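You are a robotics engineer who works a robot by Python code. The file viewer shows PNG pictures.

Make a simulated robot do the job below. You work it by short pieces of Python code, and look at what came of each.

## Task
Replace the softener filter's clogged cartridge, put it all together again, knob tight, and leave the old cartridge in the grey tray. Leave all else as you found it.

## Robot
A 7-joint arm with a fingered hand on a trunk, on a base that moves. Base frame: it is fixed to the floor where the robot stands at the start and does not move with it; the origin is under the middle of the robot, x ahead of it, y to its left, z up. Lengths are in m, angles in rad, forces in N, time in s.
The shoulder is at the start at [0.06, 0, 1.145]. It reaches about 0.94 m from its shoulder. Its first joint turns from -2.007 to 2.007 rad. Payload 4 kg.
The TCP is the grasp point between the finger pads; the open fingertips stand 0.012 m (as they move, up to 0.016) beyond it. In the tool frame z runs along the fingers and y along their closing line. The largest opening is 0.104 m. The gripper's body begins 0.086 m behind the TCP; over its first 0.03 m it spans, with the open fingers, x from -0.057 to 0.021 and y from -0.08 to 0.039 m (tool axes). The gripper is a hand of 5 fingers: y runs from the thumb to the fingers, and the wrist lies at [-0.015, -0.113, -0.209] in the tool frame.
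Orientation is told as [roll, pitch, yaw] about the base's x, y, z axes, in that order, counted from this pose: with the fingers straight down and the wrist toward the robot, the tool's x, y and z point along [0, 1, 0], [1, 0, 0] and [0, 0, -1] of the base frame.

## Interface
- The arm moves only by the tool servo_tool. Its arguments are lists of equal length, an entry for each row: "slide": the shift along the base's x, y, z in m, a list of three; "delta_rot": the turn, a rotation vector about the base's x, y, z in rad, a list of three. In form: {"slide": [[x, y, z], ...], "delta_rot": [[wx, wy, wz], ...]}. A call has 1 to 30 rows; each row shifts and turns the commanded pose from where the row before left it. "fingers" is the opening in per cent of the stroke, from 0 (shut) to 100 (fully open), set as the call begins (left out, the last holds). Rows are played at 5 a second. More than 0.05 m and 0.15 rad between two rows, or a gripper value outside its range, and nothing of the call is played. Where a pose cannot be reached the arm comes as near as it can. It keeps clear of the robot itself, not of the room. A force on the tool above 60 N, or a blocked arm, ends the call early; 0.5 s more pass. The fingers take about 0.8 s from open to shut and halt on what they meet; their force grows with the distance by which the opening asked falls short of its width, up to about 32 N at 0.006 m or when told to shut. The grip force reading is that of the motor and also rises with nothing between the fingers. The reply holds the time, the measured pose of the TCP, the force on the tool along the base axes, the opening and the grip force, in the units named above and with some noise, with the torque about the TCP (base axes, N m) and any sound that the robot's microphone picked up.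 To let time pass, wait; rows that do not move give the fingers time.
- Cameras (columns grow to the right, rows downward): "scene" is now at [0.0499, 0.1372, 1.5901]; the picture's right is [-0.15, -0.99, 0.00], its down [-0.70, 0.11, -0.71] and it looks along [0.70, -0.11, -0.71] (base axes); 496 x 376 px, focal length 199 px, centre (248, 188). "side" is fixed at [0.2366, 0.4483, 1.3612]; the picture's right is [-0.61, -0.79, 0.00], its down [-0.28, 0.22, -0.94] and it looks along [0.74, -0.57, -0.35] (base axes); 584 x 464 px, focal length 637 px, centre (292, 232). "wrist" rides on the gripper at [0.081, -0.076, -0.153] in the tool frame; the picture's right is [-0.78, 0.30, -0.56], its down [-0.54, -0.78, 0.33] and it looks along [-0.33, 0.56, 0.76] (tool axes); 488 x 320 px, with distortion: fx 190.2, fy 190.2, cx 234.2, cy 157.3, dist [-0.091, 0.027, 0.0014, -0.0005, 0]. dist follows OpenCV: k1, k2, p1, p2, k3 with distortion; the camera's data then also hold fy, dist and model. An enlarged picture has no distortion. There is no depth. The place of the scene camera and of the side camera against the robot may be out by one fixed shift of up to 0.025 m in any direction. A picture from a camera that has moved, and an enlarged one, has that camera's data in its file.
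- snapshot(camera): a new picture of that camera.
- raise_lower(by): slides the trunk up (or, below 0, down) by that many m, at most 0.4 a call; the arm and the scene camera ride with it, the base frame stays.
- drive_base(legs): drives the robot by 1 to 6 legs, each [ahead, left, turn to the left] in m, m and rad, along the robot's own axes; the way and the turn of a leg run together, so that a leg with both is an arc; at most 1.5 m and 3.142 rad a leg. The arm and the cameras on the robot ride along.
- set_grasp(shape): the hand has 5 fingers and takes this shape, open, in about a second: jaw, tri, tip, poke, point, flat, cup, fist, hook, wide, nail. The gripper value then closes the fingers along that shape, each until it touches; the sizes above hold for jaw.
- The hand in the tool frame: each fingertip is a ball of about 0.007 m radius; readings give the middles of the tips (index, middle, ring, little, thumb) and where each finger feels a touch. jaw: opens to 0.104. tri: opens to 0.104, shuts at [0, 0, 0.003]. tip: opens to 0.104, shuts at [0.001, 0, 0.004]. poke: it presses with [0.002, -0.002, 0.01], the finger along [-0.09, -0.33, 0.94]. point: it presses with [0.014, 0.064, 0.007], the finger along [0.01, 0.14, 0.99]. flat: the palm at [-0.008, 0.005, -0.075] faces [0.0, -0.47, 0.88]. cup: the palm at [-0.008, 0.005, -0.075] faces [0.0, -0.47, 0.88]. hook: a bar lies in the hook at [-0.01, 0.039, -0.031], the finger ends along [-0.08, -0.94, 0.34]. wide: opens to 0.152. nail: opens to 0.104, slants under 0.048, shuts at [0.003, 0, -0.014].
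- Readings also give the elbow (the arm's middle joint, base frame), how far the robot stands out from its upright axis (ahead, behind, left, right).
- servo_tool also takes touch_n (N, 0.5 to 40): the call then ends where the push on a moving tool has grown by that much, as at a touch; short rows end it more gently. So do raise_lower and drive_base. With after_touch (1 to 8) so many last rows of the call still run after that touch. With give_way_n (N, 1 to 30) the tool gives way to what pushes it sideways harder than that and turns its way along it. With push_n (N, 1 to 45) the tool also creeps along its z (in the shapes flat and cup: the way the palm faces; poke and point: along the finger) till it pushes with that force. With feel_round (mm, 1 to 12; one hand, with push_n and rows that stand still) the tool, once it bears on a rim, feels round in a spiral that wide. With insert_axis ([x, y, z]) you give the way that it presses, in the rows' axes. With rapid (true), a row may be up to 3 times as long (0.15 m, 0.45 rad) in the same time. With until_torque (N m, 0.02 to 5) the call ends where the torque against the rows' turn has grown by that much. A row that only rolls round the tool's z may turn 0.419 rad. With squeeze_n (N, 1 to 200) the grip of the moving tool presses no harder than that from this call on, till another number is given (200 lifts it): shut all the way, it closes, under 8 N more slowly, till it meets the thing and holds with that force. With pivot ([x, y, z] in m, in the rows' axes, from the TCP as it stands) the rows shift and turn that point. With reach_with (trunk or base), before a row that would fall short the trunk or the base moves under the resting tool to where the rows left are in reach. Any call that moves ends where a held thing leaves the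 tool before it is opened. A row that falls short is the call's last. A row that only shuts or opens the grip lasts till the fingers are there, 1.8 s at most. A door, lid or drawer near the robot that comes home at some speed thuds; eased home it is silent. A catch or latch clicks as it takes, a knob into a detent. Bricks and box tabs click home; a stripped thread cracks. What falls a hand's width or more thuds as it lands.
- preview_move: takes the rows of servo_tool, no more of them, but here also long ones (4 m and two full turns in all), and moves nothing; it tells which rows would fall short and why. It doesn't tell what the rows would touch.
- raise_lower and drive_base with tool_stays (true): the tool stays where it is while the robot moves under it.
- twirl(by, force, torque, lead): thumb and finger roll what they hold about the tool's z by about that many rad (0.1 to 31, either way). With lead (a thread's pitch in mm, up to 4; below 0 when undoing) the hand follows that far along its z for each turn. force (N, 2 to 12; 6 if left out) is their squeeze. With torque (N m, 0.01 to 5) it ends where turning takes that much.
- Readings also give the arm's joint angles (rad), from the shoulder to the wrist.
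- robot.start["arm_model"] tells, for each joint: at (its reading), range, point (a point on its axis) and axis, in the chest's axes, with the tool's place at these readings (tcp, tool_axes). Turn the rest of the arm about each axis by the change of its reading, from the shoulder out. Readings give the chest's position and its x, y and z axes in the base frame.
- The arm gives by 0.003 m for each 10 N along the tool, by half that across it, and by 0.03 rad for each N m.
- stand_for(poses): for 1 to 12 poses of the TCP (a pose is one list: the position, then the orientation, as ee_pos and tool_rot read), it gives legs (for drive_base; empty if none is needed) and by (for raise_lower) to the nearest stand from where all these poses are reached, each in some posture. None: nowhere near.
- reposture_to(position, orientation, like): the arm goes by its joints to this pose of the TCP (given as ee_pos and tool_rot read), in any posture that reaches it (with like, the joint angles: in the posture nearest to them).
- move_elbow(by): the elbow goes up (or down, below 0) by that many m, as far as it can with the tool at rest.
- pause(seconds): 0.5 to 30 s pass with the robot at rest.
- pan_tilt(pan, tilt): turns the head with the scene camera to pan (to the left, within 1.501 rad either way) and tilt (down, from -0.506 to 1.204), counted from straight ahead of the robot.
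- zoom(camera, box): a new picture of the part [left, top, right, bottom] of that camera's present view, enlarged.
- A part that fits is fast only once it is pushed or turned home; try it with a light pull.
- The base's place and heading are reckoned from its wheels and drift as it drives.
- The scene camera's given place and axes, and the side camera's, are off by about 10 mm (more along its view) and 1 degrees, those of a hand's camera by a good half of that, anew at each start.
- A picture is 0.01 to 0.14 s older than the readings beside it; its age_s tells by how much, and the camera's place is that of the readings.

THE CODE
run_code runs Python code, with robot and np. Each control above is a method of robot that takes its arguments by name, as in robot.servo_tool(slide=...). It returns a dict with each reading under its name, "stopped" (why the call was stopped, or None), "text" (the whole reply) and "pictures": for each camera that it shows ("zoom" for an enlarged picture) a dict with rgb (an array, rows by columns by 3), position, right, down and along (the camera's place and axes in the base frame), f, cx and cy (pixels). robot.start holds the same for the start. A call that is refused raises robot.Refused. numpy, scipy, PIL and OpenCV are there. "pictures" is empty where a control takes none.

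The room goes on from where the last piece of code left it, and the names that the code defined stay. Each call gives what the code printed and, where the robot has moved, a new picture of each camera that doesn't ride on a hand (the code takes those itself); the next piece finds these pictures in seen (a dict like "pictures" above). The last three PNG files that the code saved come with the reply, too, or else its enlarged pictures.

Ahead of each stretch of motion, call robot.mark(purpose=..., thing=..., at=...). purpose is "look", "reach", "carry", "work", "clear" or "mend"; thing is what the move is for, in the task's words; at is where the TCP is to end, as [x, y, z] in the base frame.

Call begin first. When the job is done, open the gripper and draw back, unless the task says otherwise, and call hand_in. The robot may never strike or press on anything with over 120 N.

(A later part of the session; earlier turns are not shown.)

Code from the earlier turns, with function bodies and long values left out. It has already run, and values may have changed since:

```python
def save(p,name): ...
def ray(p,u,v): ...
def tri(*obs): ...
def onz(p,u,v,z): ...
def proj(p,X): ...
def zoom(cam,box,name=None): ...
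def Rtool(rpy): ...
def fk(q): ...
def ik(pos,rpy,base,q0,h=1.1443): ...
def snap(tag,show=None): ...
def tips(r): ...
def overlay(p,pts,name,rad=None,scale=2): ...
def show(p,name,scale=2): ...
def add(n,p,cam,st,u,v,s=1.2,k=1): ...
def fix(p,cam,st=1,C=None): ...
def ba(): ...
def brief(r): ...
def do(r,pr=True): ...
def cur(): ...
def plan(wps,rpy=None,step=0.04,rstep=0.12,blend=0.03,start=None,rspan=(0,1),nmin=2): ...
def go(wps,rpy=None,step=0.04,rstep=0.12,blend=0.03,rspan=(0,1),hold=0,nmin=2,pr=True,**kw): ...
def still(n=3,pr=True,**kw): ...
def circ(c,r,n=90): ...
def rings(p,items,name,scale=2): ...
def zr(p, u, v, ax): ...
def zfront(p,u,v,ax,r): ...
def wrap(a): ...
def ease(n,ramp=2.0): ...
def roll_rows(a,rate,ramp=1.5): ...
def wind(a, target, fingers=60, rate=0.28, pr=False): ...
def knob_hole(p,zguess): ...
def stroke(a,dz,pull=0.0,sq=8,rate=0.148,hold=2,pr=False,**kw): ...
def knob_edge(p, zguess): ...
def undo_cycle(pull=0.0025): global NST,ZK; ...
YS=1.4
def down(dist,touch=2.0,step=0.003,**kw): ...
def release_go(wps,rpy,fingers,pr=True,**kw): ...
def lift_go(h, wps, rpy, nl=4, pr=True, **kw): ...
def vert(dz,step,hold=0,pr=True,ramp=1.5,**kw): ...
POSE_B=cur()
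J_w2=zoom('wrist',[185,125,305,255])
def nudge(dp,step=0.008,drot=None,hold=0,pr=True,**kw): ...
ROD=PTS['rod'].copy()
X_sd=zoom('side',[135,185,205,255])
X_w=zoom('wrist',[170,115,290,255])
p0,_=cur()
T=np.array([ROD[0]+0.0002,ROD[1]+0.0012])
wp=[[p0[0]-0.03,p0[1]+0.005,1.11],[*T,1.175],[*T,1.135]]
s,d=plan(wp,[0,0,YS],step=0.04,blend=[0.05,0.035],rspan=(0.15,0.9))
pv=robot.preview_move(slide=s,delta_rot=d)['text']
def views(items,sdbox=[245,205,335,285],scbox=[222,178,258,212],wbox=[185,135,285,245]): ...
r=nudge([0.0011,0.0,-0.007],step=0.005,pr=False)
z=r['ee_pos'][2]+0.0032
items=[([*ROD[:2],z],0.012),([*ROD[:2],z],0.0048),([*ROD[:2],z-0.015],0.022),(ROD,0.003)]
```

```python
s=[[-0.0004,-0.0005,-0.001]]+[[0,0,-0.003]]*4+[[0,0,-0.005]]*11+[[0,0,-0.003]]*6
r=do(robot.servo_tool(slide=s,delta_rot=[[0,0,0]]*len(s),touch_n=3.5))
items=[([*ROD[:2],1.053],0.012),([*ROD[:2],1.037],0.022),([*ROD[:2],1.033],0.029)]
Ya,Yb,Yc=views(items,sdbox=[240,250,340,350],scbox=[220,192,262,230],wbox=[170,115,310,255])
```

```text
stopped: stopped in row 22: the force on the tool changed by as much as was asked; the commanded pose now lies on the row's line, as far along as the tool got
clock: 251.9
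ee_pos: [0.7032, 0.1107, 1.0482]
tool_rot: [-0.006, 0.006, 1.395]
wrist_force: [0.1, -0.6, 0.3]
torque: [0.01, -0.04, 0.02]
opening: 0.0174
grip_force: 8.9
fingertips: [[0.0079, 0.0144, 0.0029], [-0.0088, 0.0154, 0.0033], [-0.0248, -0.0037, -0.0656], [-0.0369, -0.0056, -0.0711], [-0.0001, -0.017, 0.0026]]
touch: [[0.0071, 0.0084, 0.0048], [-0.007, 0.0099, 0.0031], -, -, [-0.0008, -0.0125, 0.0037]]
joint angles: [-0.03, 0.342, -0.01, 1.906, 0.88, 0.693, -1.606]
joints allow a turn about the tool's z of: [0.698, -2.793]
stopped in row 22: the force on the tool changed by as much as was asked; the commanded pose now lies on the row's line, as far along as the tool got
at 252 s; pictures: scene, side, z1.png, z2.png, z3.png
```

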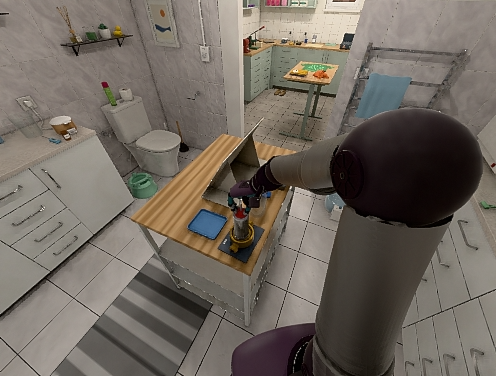

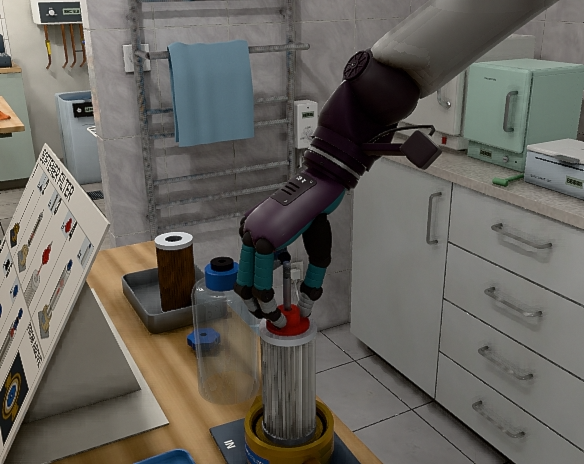

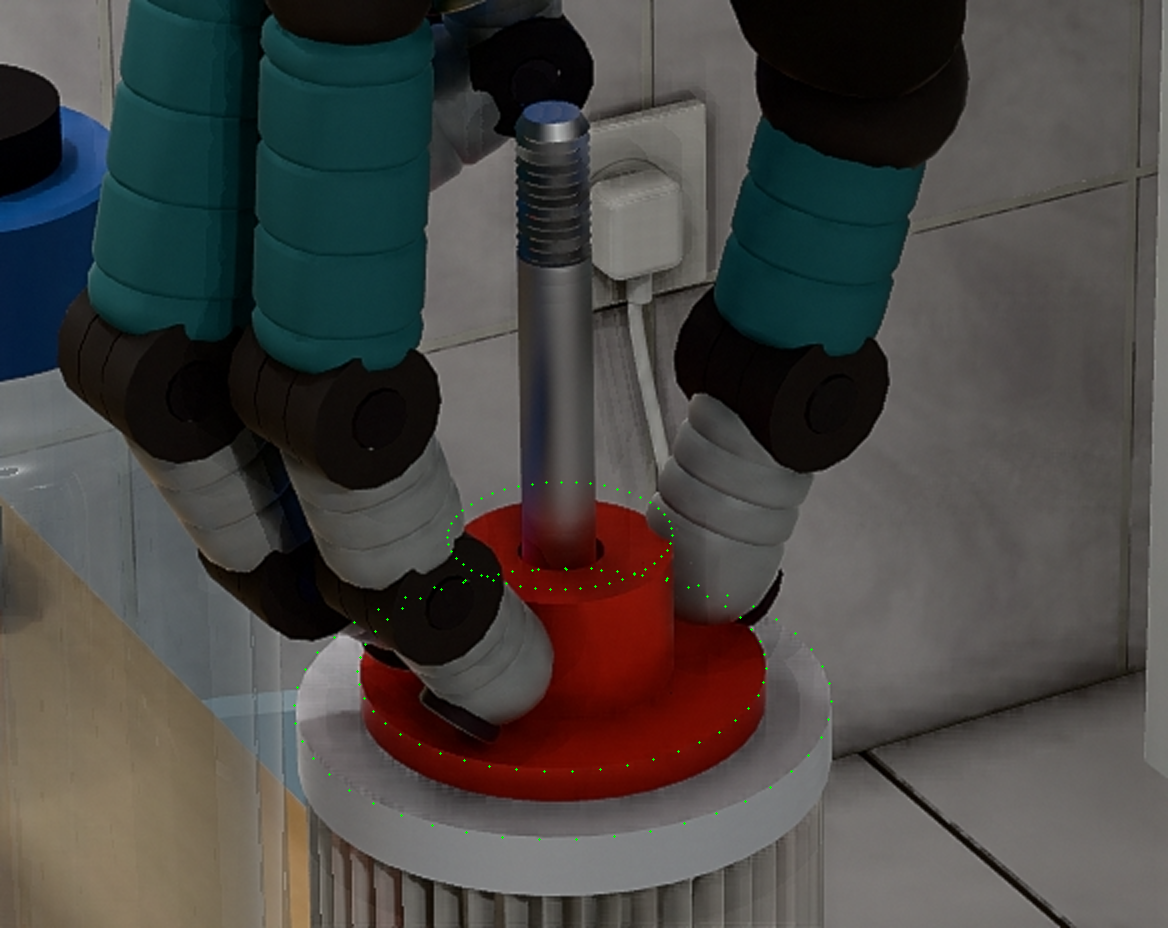

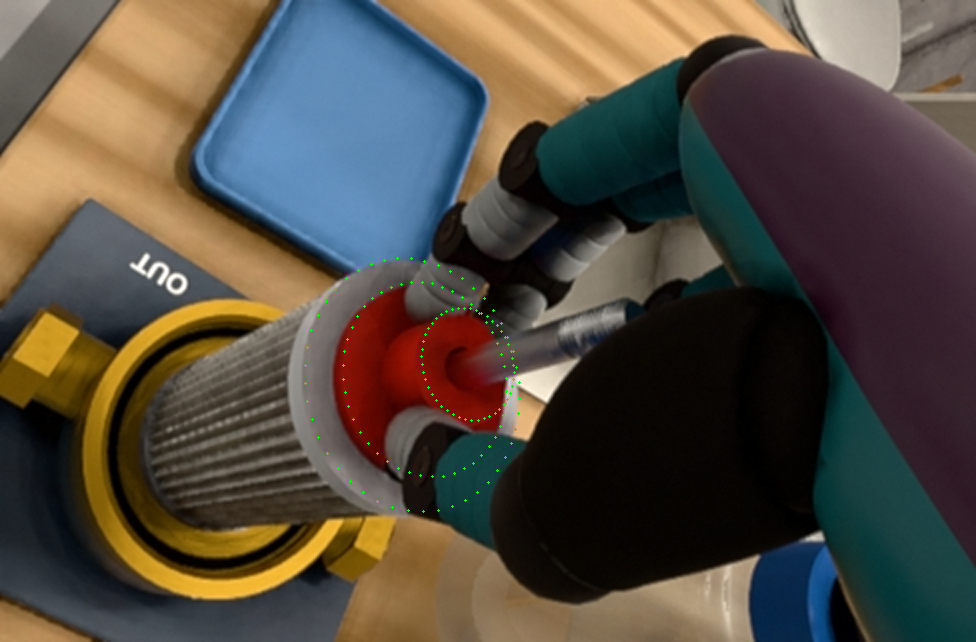

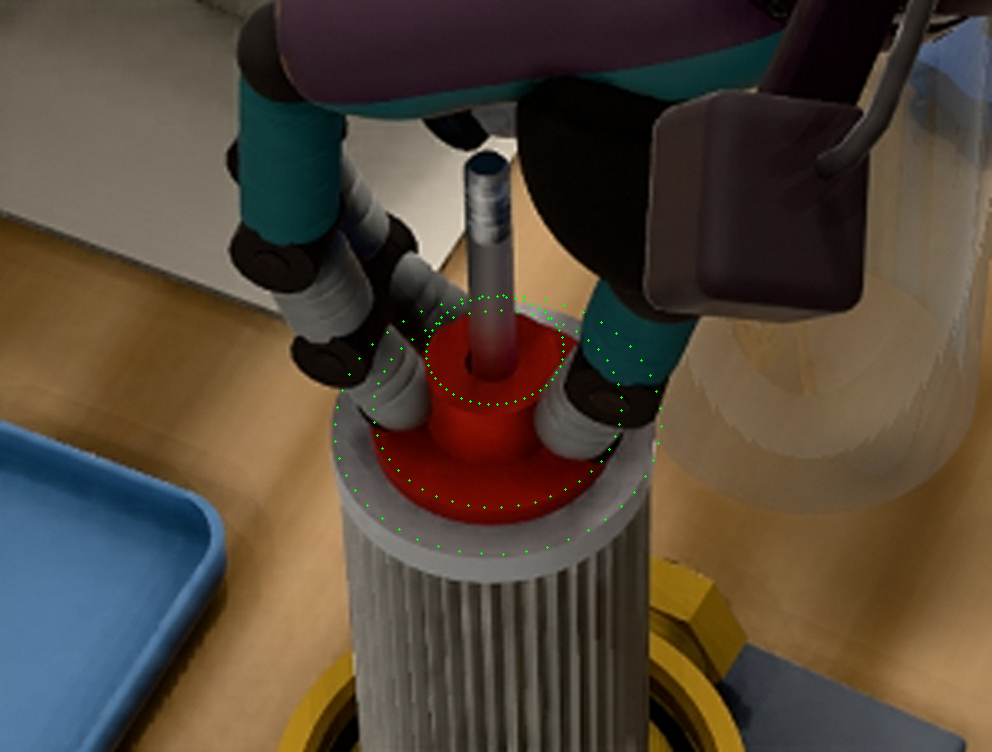

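```python
robot.mark(purpose='reach',thing='bowl',at=[*POSE_B[0]])
p0,_=cur();B=POSE_B[0]
wp=[[p0[0],p0[1],1.15],[B[0],B[1],1.115],[B[0],B[1],1.034]]
r=release_go(wp,[0,0,YS],60,step=0.035,blend=[0.03,0.04])
Za=zoom('side',[175,225,275,315]);overlay(fix(Za,'sd'),list(tips(r)[[0,1,4]]),'z1.png',0.007)
Zb=zoom('wrist',[185,125,305,255]);rings(fix(Zb,'w'),[([B[0]-0.0003,B[1]-0.0017,1.034],0.021),([B[0]-0.0003,B[1]-0.0017,1.043],0.014)],'z2.png')
zoom('side',[240,250,340,350],'z3.png')
```

```text
stopped: None
clock: 256.1
ee_pos: [0.8704, 0.0889, 1.0327]
tool_rot: [-0.002, 0.0, 1.396]
wrist_force: [0.3, -0.1, -0.7]
torque: [0.01, -0.01, -0.03]
opening: 0.0625
grip_force: 0.1
fingertips: [[0.0092, 0.0376, 0.0044], [-0.0089, 0.038, 0.0043], [-0.0248, -0.0076, -0.0559], [-0.0365, -0.0082, -0.0626], [0.0003, -0.039, 0.0037]]
joint angles: [0.115, 0.724, -0.056, 1.346, 0.801, 0.935, -1.585]
joints allow a turn about the tool's z of: [3.316, -1.396]
at 256 s; pictures: scene, side, z1.png, z2.png, z3.png
```

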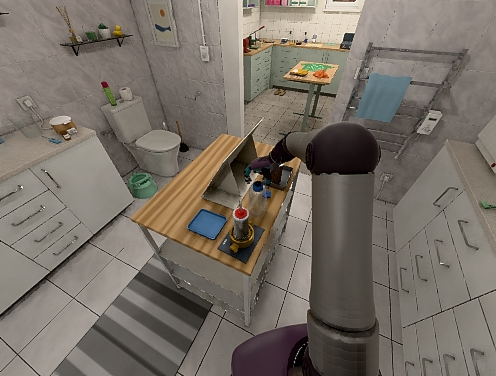

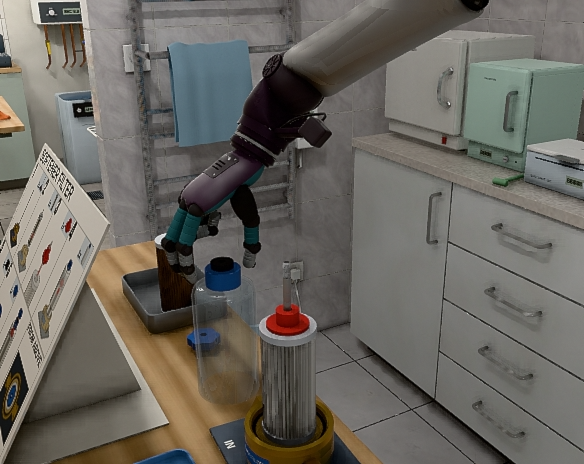

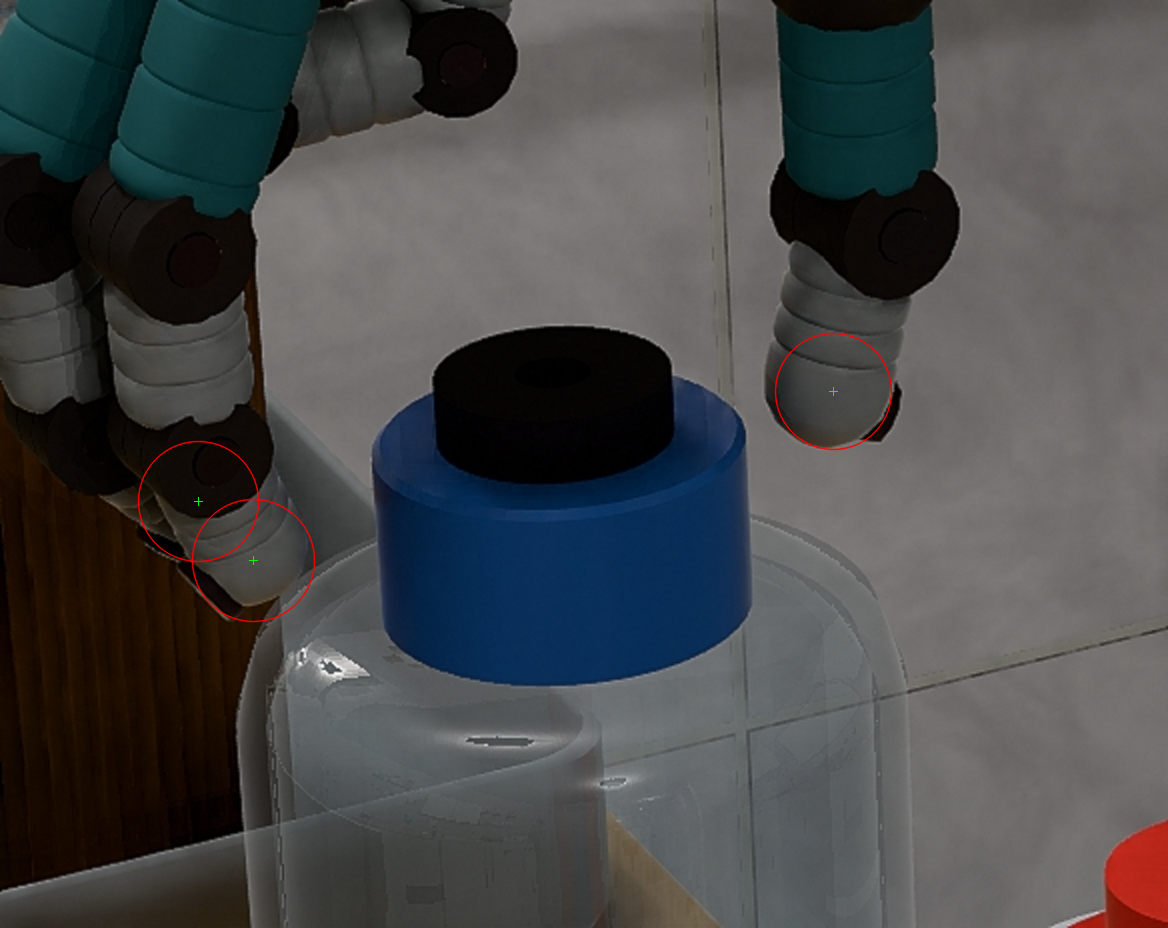

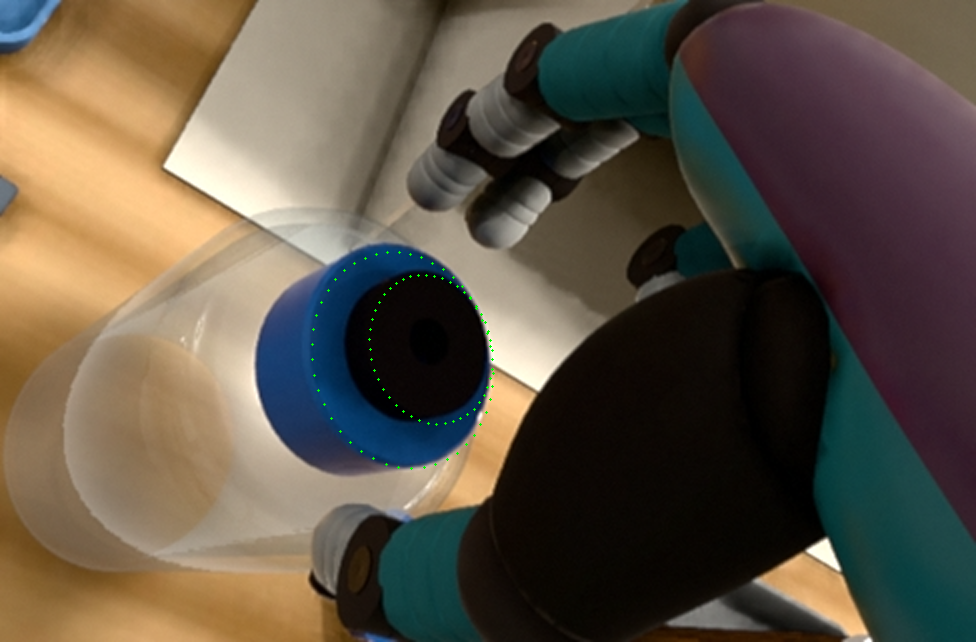

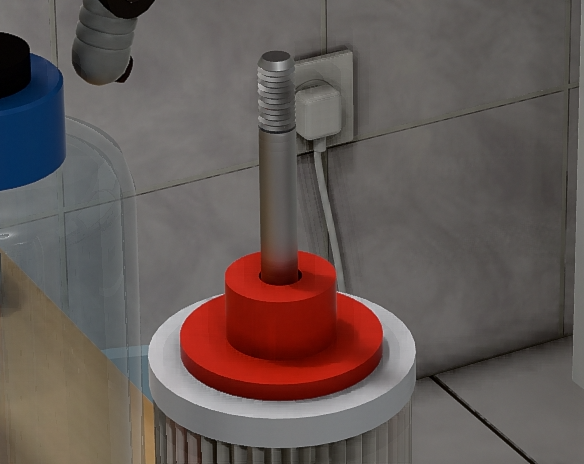

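```python
r=nudge([-0.0025,-0.0001,-0.0068],step=0.005,pr=False);print(r['ee_pos'],r['tool_rot'])
r=still(3,fingers=0,squeeze_n=16)
POSE_B2=cur()
Zb=zoom('wrist',[185,125,305,255]);show(Zb,'z2.png');show(J_w2,'z1.png')
```

```text
[0.8666, 0.0877, 1.0256] [-0.002, 0.0, 1.396]
stopped: None
clock: 258.9
ee_pos: [0.8666, 0.0877, 1.0254]
tool_rot: [-0.002, 0.0, 1.396]
wrist_force: [0.2, -0.5, -0.5]
mean force: [-0.11, -0.23, 0.08]
torque: [0.04, 0.03, -0.01]
opening: 0.0352
grip_force: 16.3
fingertips: [[0.0085, 0.0243, 0.0037], [-0.0072, 0.0229, 0.0036], [-0.0249, -0.0075, -0.0617], [-0.036, -0.0062, -0.0681], [0.0, -0.0272, 0.0039]]
touch: [[0.0075, 0.0186, 0.0039], [-0.0064, 0.0193, 0.0034], -, -, [0.0007, -0.0237, 0.0028]]
joint angles: [0.119, 0.724, -0.049, 1.368, 0.808, 0.916, -1.6]
joints allow a turn about the tool's z of: [3.316, -1.396]
at 259 s; pictures: scene, side, z2.png, z1.png
```

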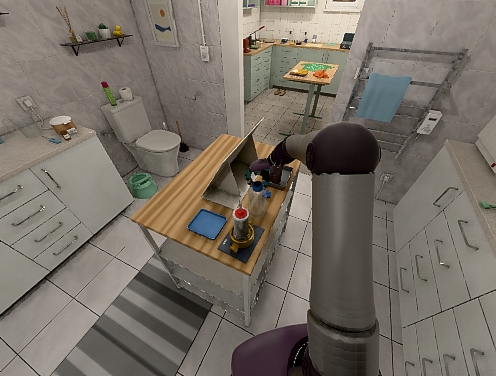

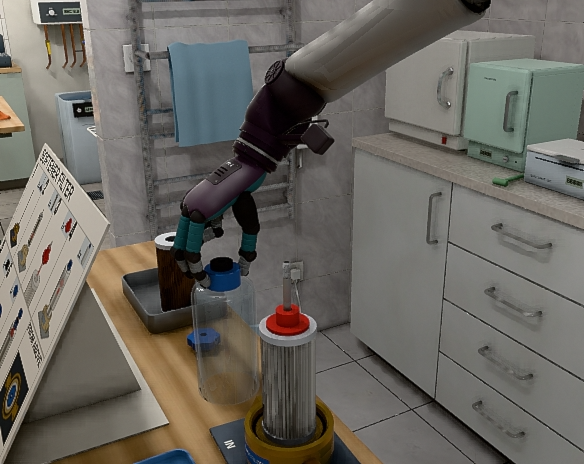

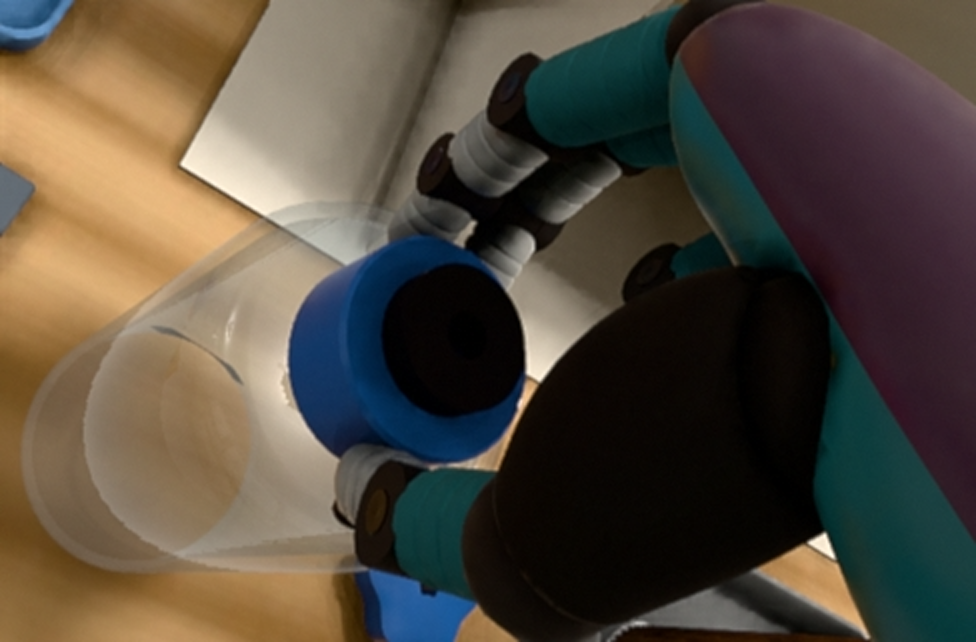

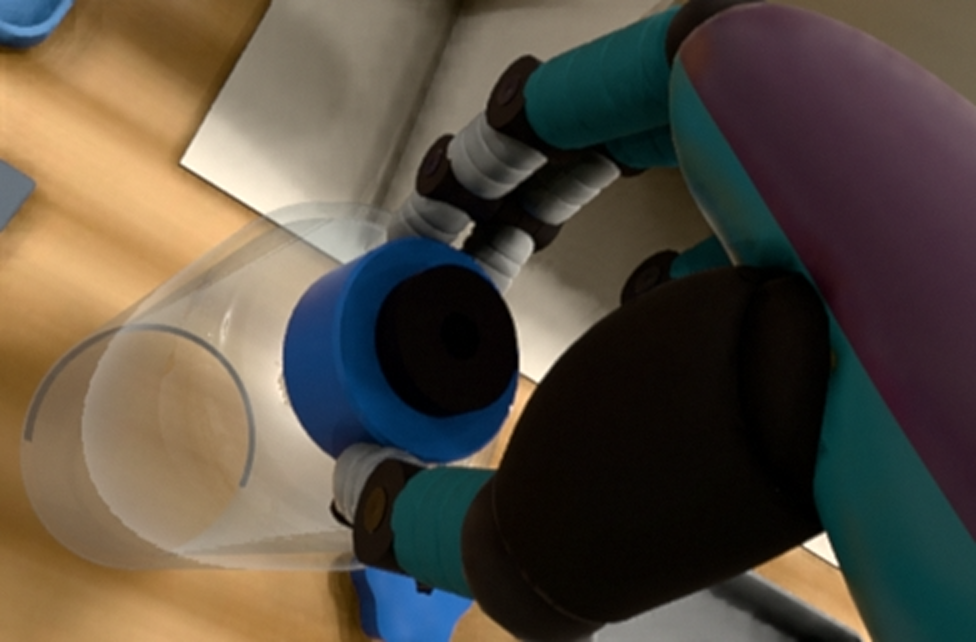

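```python
robot.mark(purpose='carry',thing='bowl',at=[ROD[0],ROD[1],1.0717])
p0,_=cur();T=np.array([ROD[0],ROD[1]+0.0005])
wp=[[p0[0],p0[1],1.298],[*T,1.306],[*T,1.21]]
s,d=plan(wp,[0,0,YS],step=0.0225,blend=[0.06,0.03])
print(len(s));print((p0+np.cumsum(s,0)).round(3))
r=do(robot.servo_tool(slide=s,delta_rot=d))
def bowl_items(z): return [([*ROD[:2],z+0.0175],0.014),([*ROD[:2],z+0.0175],0.0045),([*ROD[:2],z-0.0135],0.022),([*ROD[:2],z-0.163],0.040)]
Ya,Yb,Yc=views(bowl_items(r['ee_pos'][2]),sdbox=[200,110,380,350],scbox=[205,155,275,230],wbox=[140,115,305,265])
```

```text
25
[[0.867 0.088 1.031]
 [0.867 0.088 1.047]
 [0.867 0.088 1.069]
 [0.867 0.088 1.09 ]
 [0.867 0.088 1.112]
 [0.867 0.088 1.134]
 [0.867 0.088 1.156]
 [0.867 0.088 1.177]
 [0.867 0.088 1.199]
 [0.867 0.088 1.221]
 [0.866 0.088 1.242]
 [0.863 0.088 1.264]
 [0.853 0.09  1.282]
 [0.836 0.092 1.295]
 [0.815 0.095 1.3  ]
 [0.793 0.099 1.302]
 [0.772 0.102 1.303]
 [0.751 0.105 1.304]
 [0.729 0.108 1.304]
 [0.71  0.111 1.296]
 [0.705 0.112 1.275]
 [0.705 0.112 1.253]
 [0.705 0.112 1.232]
 [0.705 0.112 1.215]
 [0.705 0.112 1.21 ]]
stopped: None
clock: 264.6
ee_pos: [0.703, 0.113, 1.2097]
tool_rot: [-0.001, -0.001, 1.406]
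wrist_force: [-0.2, 0.3, -2.5]
torque: [0.0, 0.01, 0.0]
opening: 0.035
grip_force: 16.1
fingertips: [[0.0085, 0.0243, 0.0037], [-0.0072, 0.0229, 0.0036], [-0.0244, -0.0044, -0.065], [-0.0366, -0.0057, -0.071], [0.0, -0.0272, 0.0039]]
touch: [[0.0081, 0.0203, 0.0039], [-0.0076, 0.019, 0.0023], -, -, [0.001, -0.0221, 0.003]]
joint angles: [-0.068, 0.143, -0.052, 1.641, 0.623, 1.049, -1.208]
joints allow a turn about the tool's z of: [3.142, -1.571]
at 265 s; pictures: scene, side, z1.png, z2.png, z3.png
```

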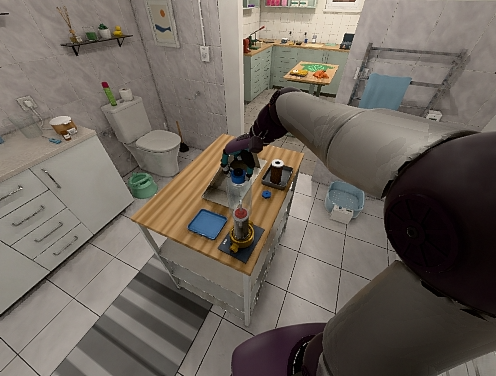

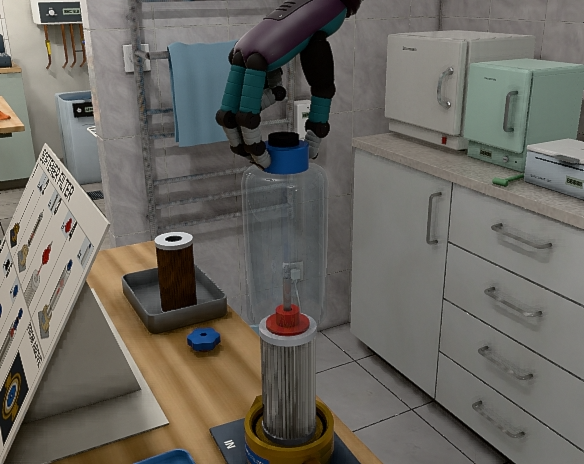

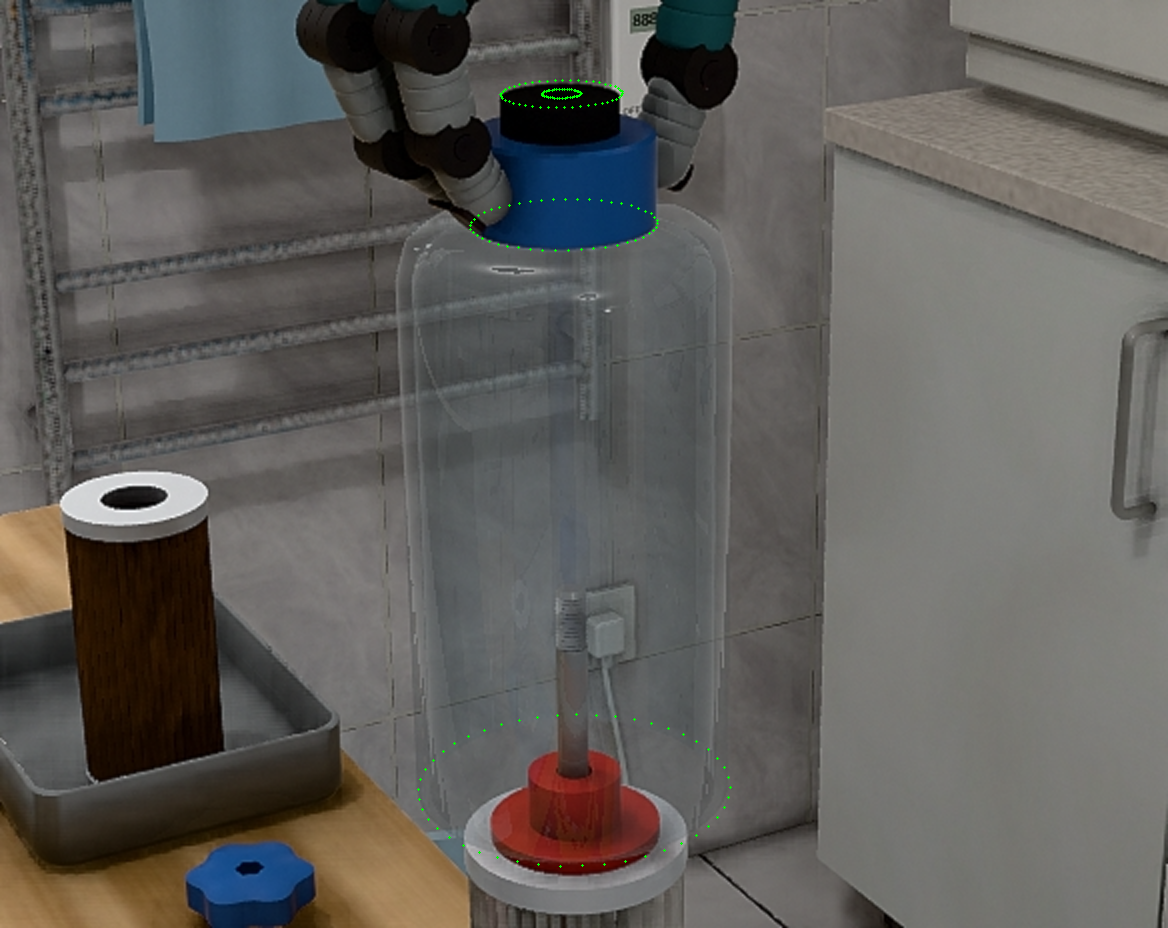

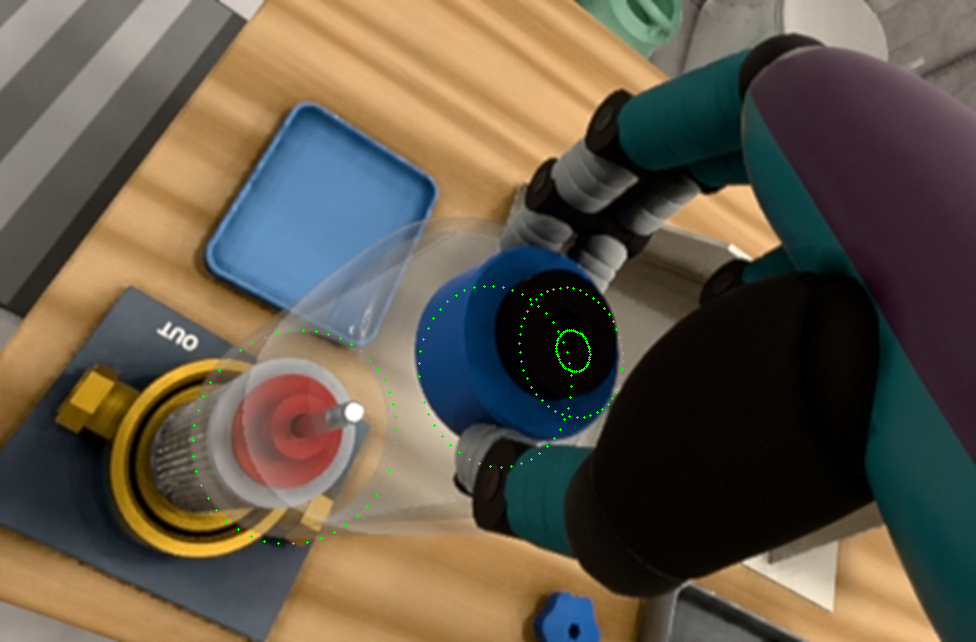

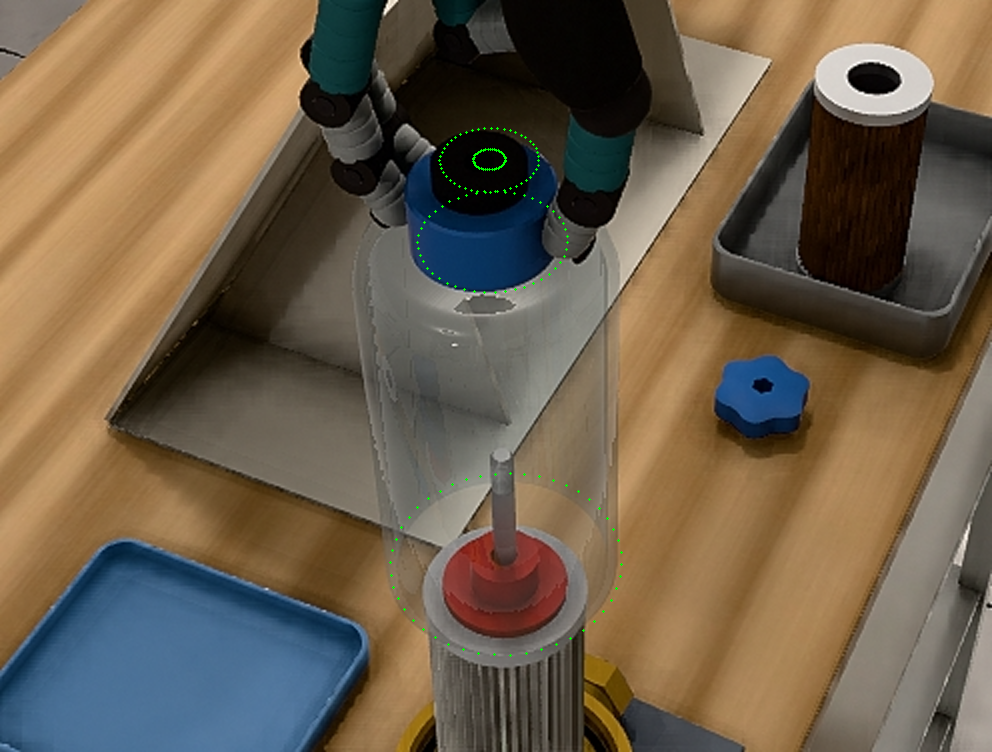

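```python
p0,_=cur()
r=nudge([0.0017,-0.0016,1.123-p0[2]],step=0.014,drot=[0.002,0.013,0])
it=bowl_items(r['ee_pos'][2])+[(ROD,0.003)]
Ya,Yb,Yc=views(it,sdbox=[240,205,335,285],scbox=[220,175,260,215],wbox=[170,125,305,255])
```

```text
stopped: None
clock: 266.9
ee_pos: [0.7062, 0.1122, 1.1228]
tool_rot: [0.012, -0.002, 1.407]
wrist_force: [0.1, -0.1, -1.2]
torque: [0.01, 0.01, -0.01]
opening: 0.0341
grip_force: 16.1
fingertips: [[0.009, 0.023, 0.0037], [-0.0072, 0.0229, 0.0036], [-0.0253, -0.0039, -0.0662], [-0.0366, -0.0057, -0.071], [-0.0002, -0.0278, 0.0031]]
touch: [[0.0079, 0.0189, 0.0044], [-0.0068, 0.0187, 0.0036], -, -, [0.0013, -0.0225, 0.0026]]
joint angles: [-0.037, 0.236, -0.03, 1.794, 0.737, 0.871, -1.398]
joints allow a turn about the tool's z of: [0.698, -2.443]
at 267 s; pictures: scene, side, z1.png, z2.png, z3.png
```

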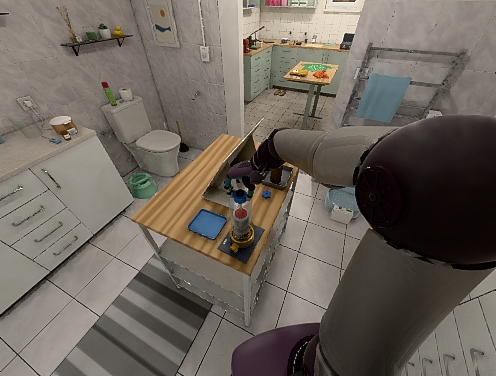

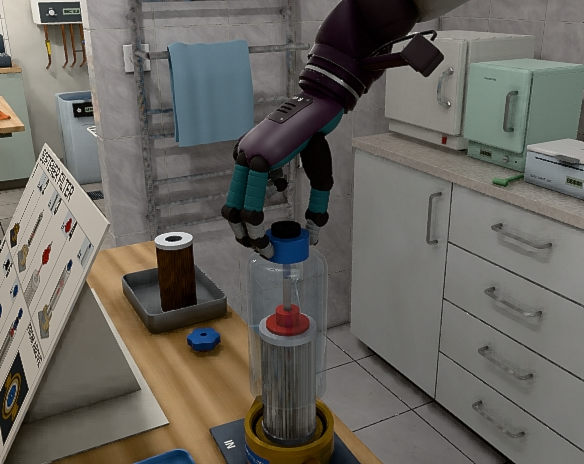

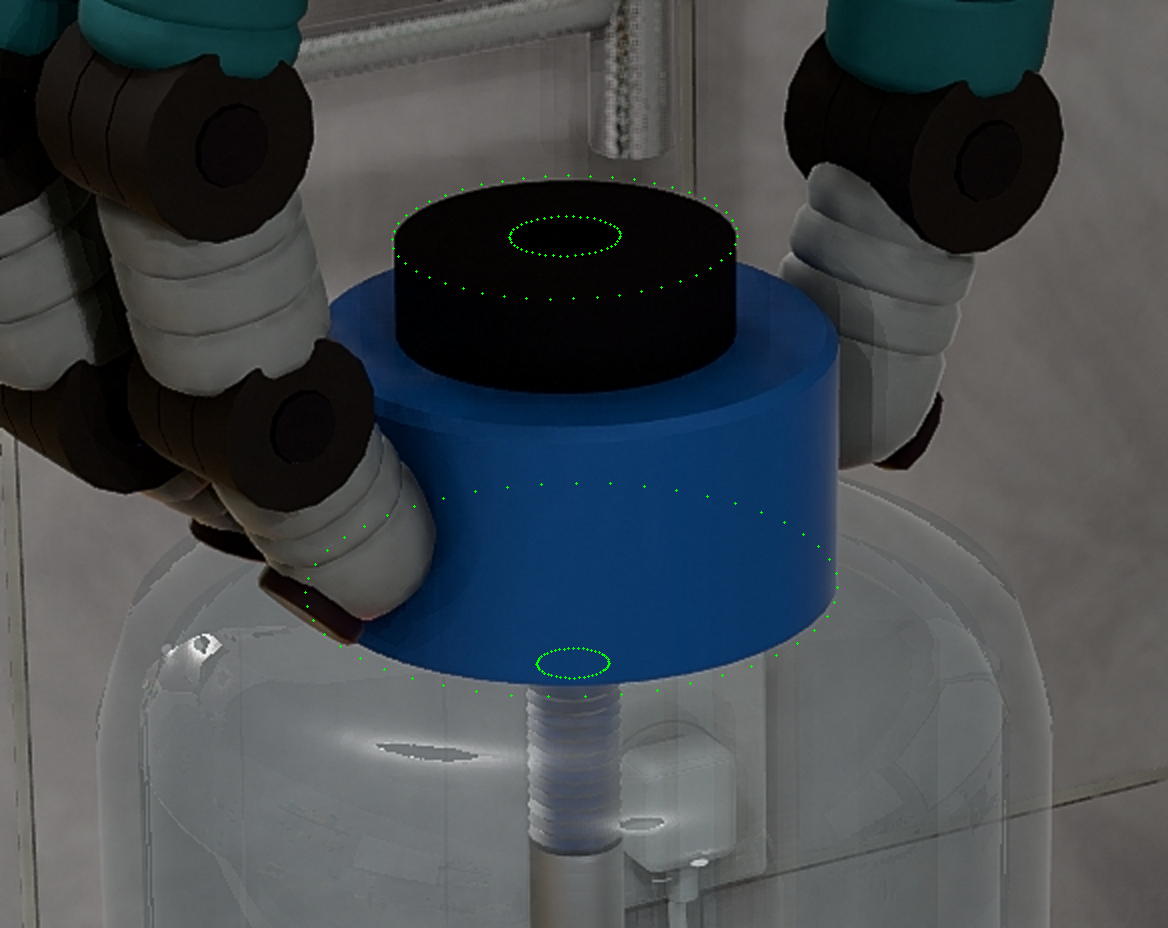

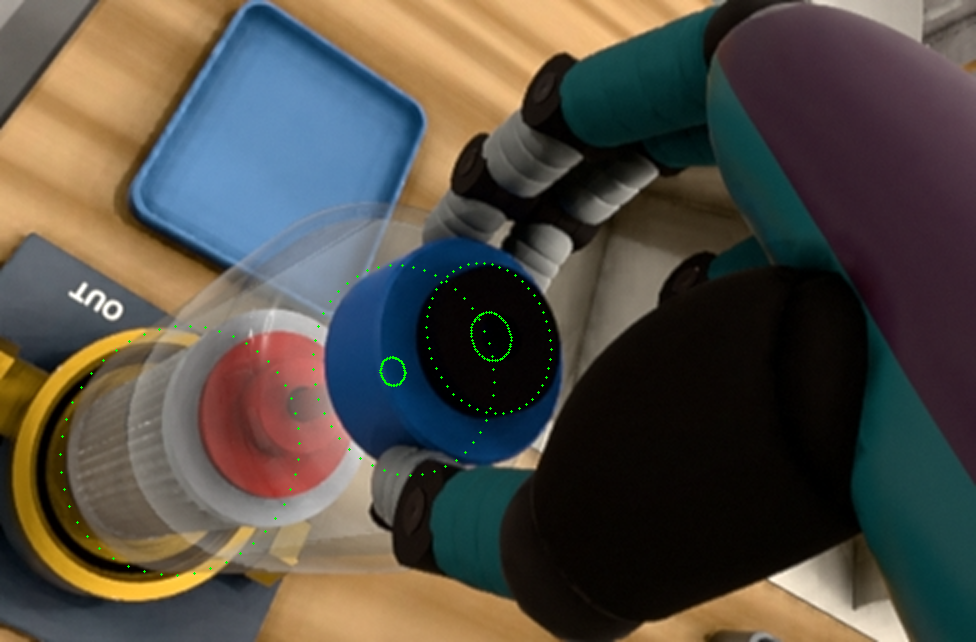

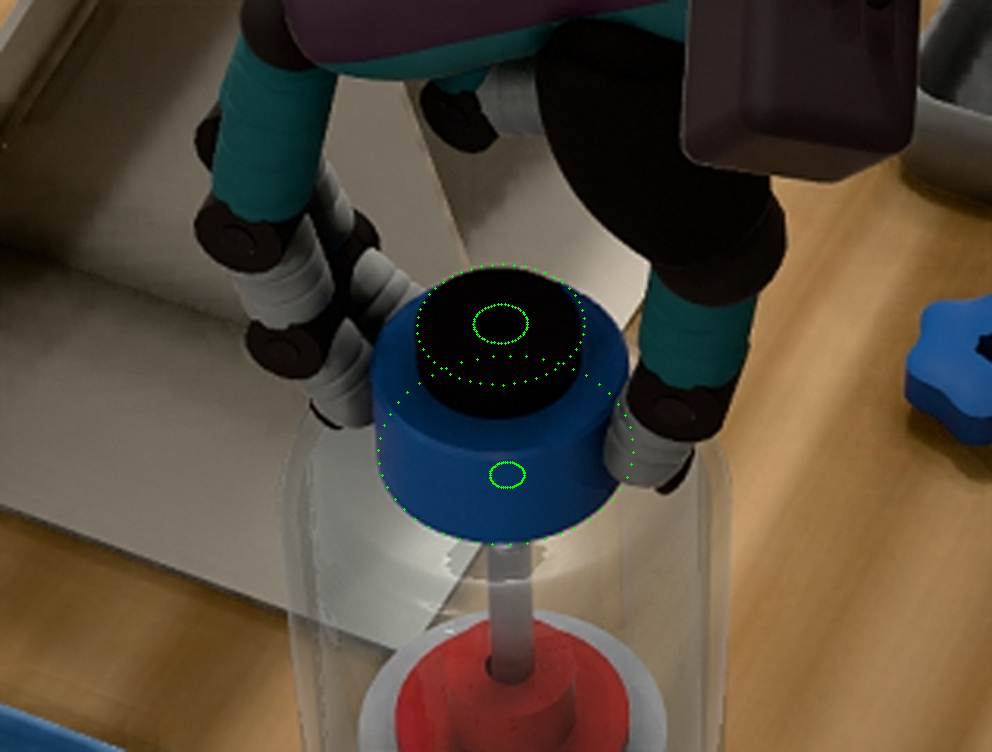

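```python
a=zoom('side',[225,350,355,464]);rings(fix(a,'sd'),it,'z1.png')
c=zoom('scene',[218,205,266,255]);rings(fix(c,'sc'),it,'z2.png')
g=(np.clip(Yb['rgb']/255.,0,1)**0.5*255).astype(np.uint8);Yg=dict(Yb);Yg['rgb']=g;rings(fix(Yg,'w'),it[:3],'z3.png',3)
```

```text
at 267 s; pictures: z1.png, z2.png, z3.png
```

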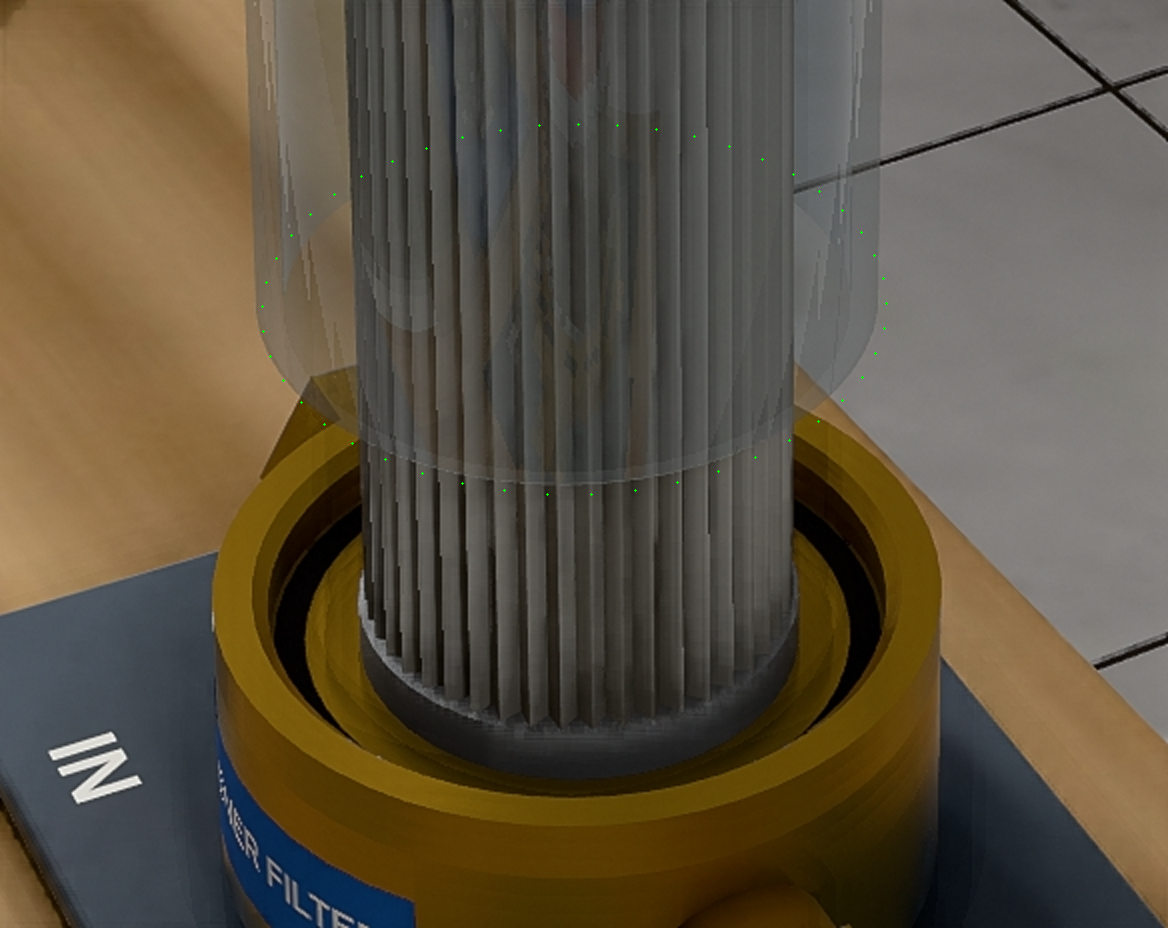

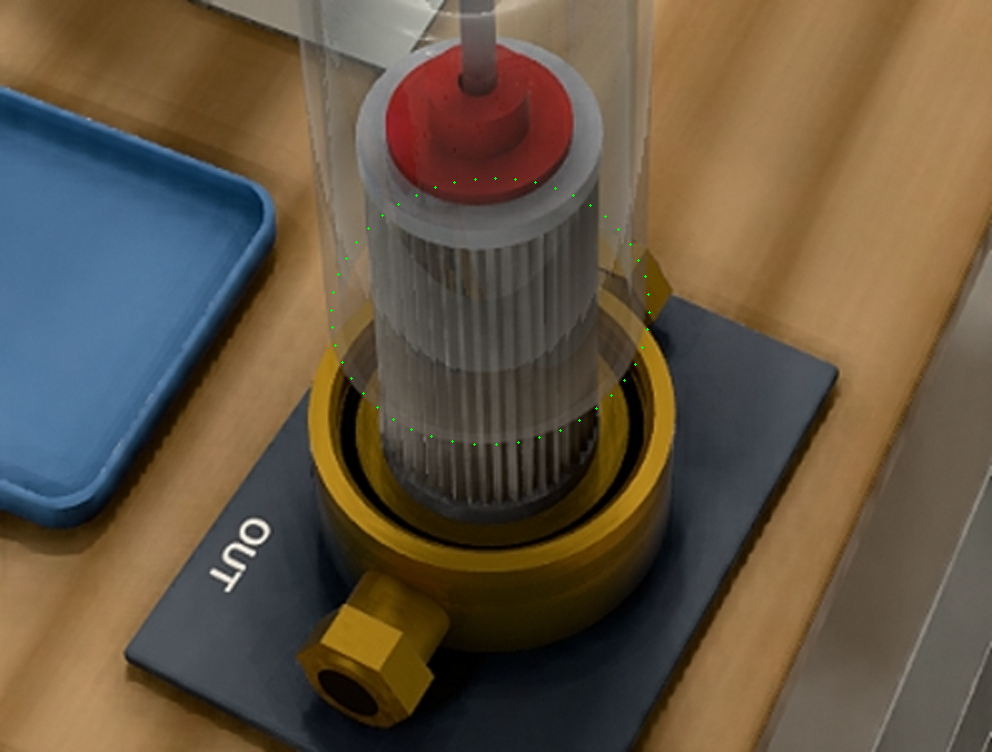

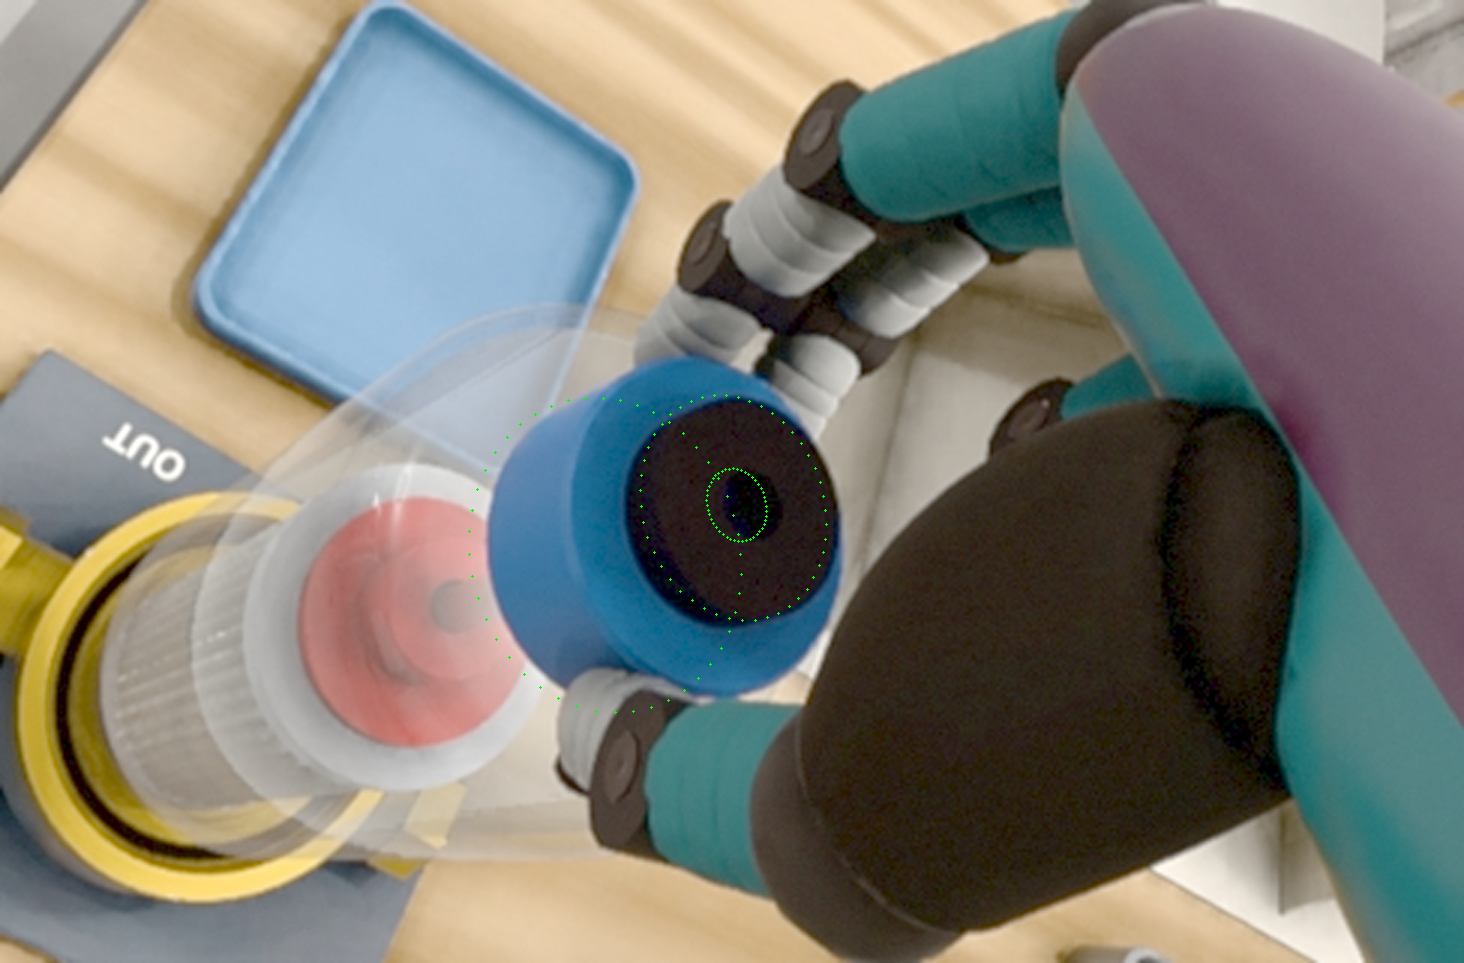

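```python
s=[[0.0004,-0.0005,-0.002]]+[[0,0,-0.004]]*5+[[0,0,-0.003]]
d=[[-0.002,0,0]]*2+[[0,0,0]]*5
r=do(robot.servo_tool(slide=s,delta_rot=d,touch_n=4))
it=bowl_items(r['ee_pos'][2])+[(ROD,0.003)]
Ya,Yb,Yc=views(it,sdbox=[240,225,335,305],scbox=[220,182,260,222],wbox=[170,125,305,255])
```

```text
stopped: None
clock: 269.0
ee_pos: [0.7063, 0.1125, 1.0975]
tool_rot: [0.013, 0.0, 1.406]
wrist_force: [0.8, -0.1, -1.8]
torque: [-0.01, 0.02, -0.03]
opening: 0.0337
grip_force: 16.4
fingertips: [[0.009, 0.023, 0.0037], [-0.0098, 0.0234, 0.0036], [-0.0253, -0.0039, -0.0662], [-0.0366, -0.0057, -0.071], [0.0015, -0.0282, 0.0031]]
touch: [[0.0086, 0.0191, 0.0043], [-0.0074, 0.0185, 0.0036], -, -, [0.0014, -0.023, 0.0037]]
joint angles: [-0.068, 0.271, -0.066, 1.831, 0.792, 0.827, -1.471]
joints allow a turn about the tool's z of: [0.524, -2.618]
at 269 s; pictures: scene, side, z1.png, z2.png, z3.png
```

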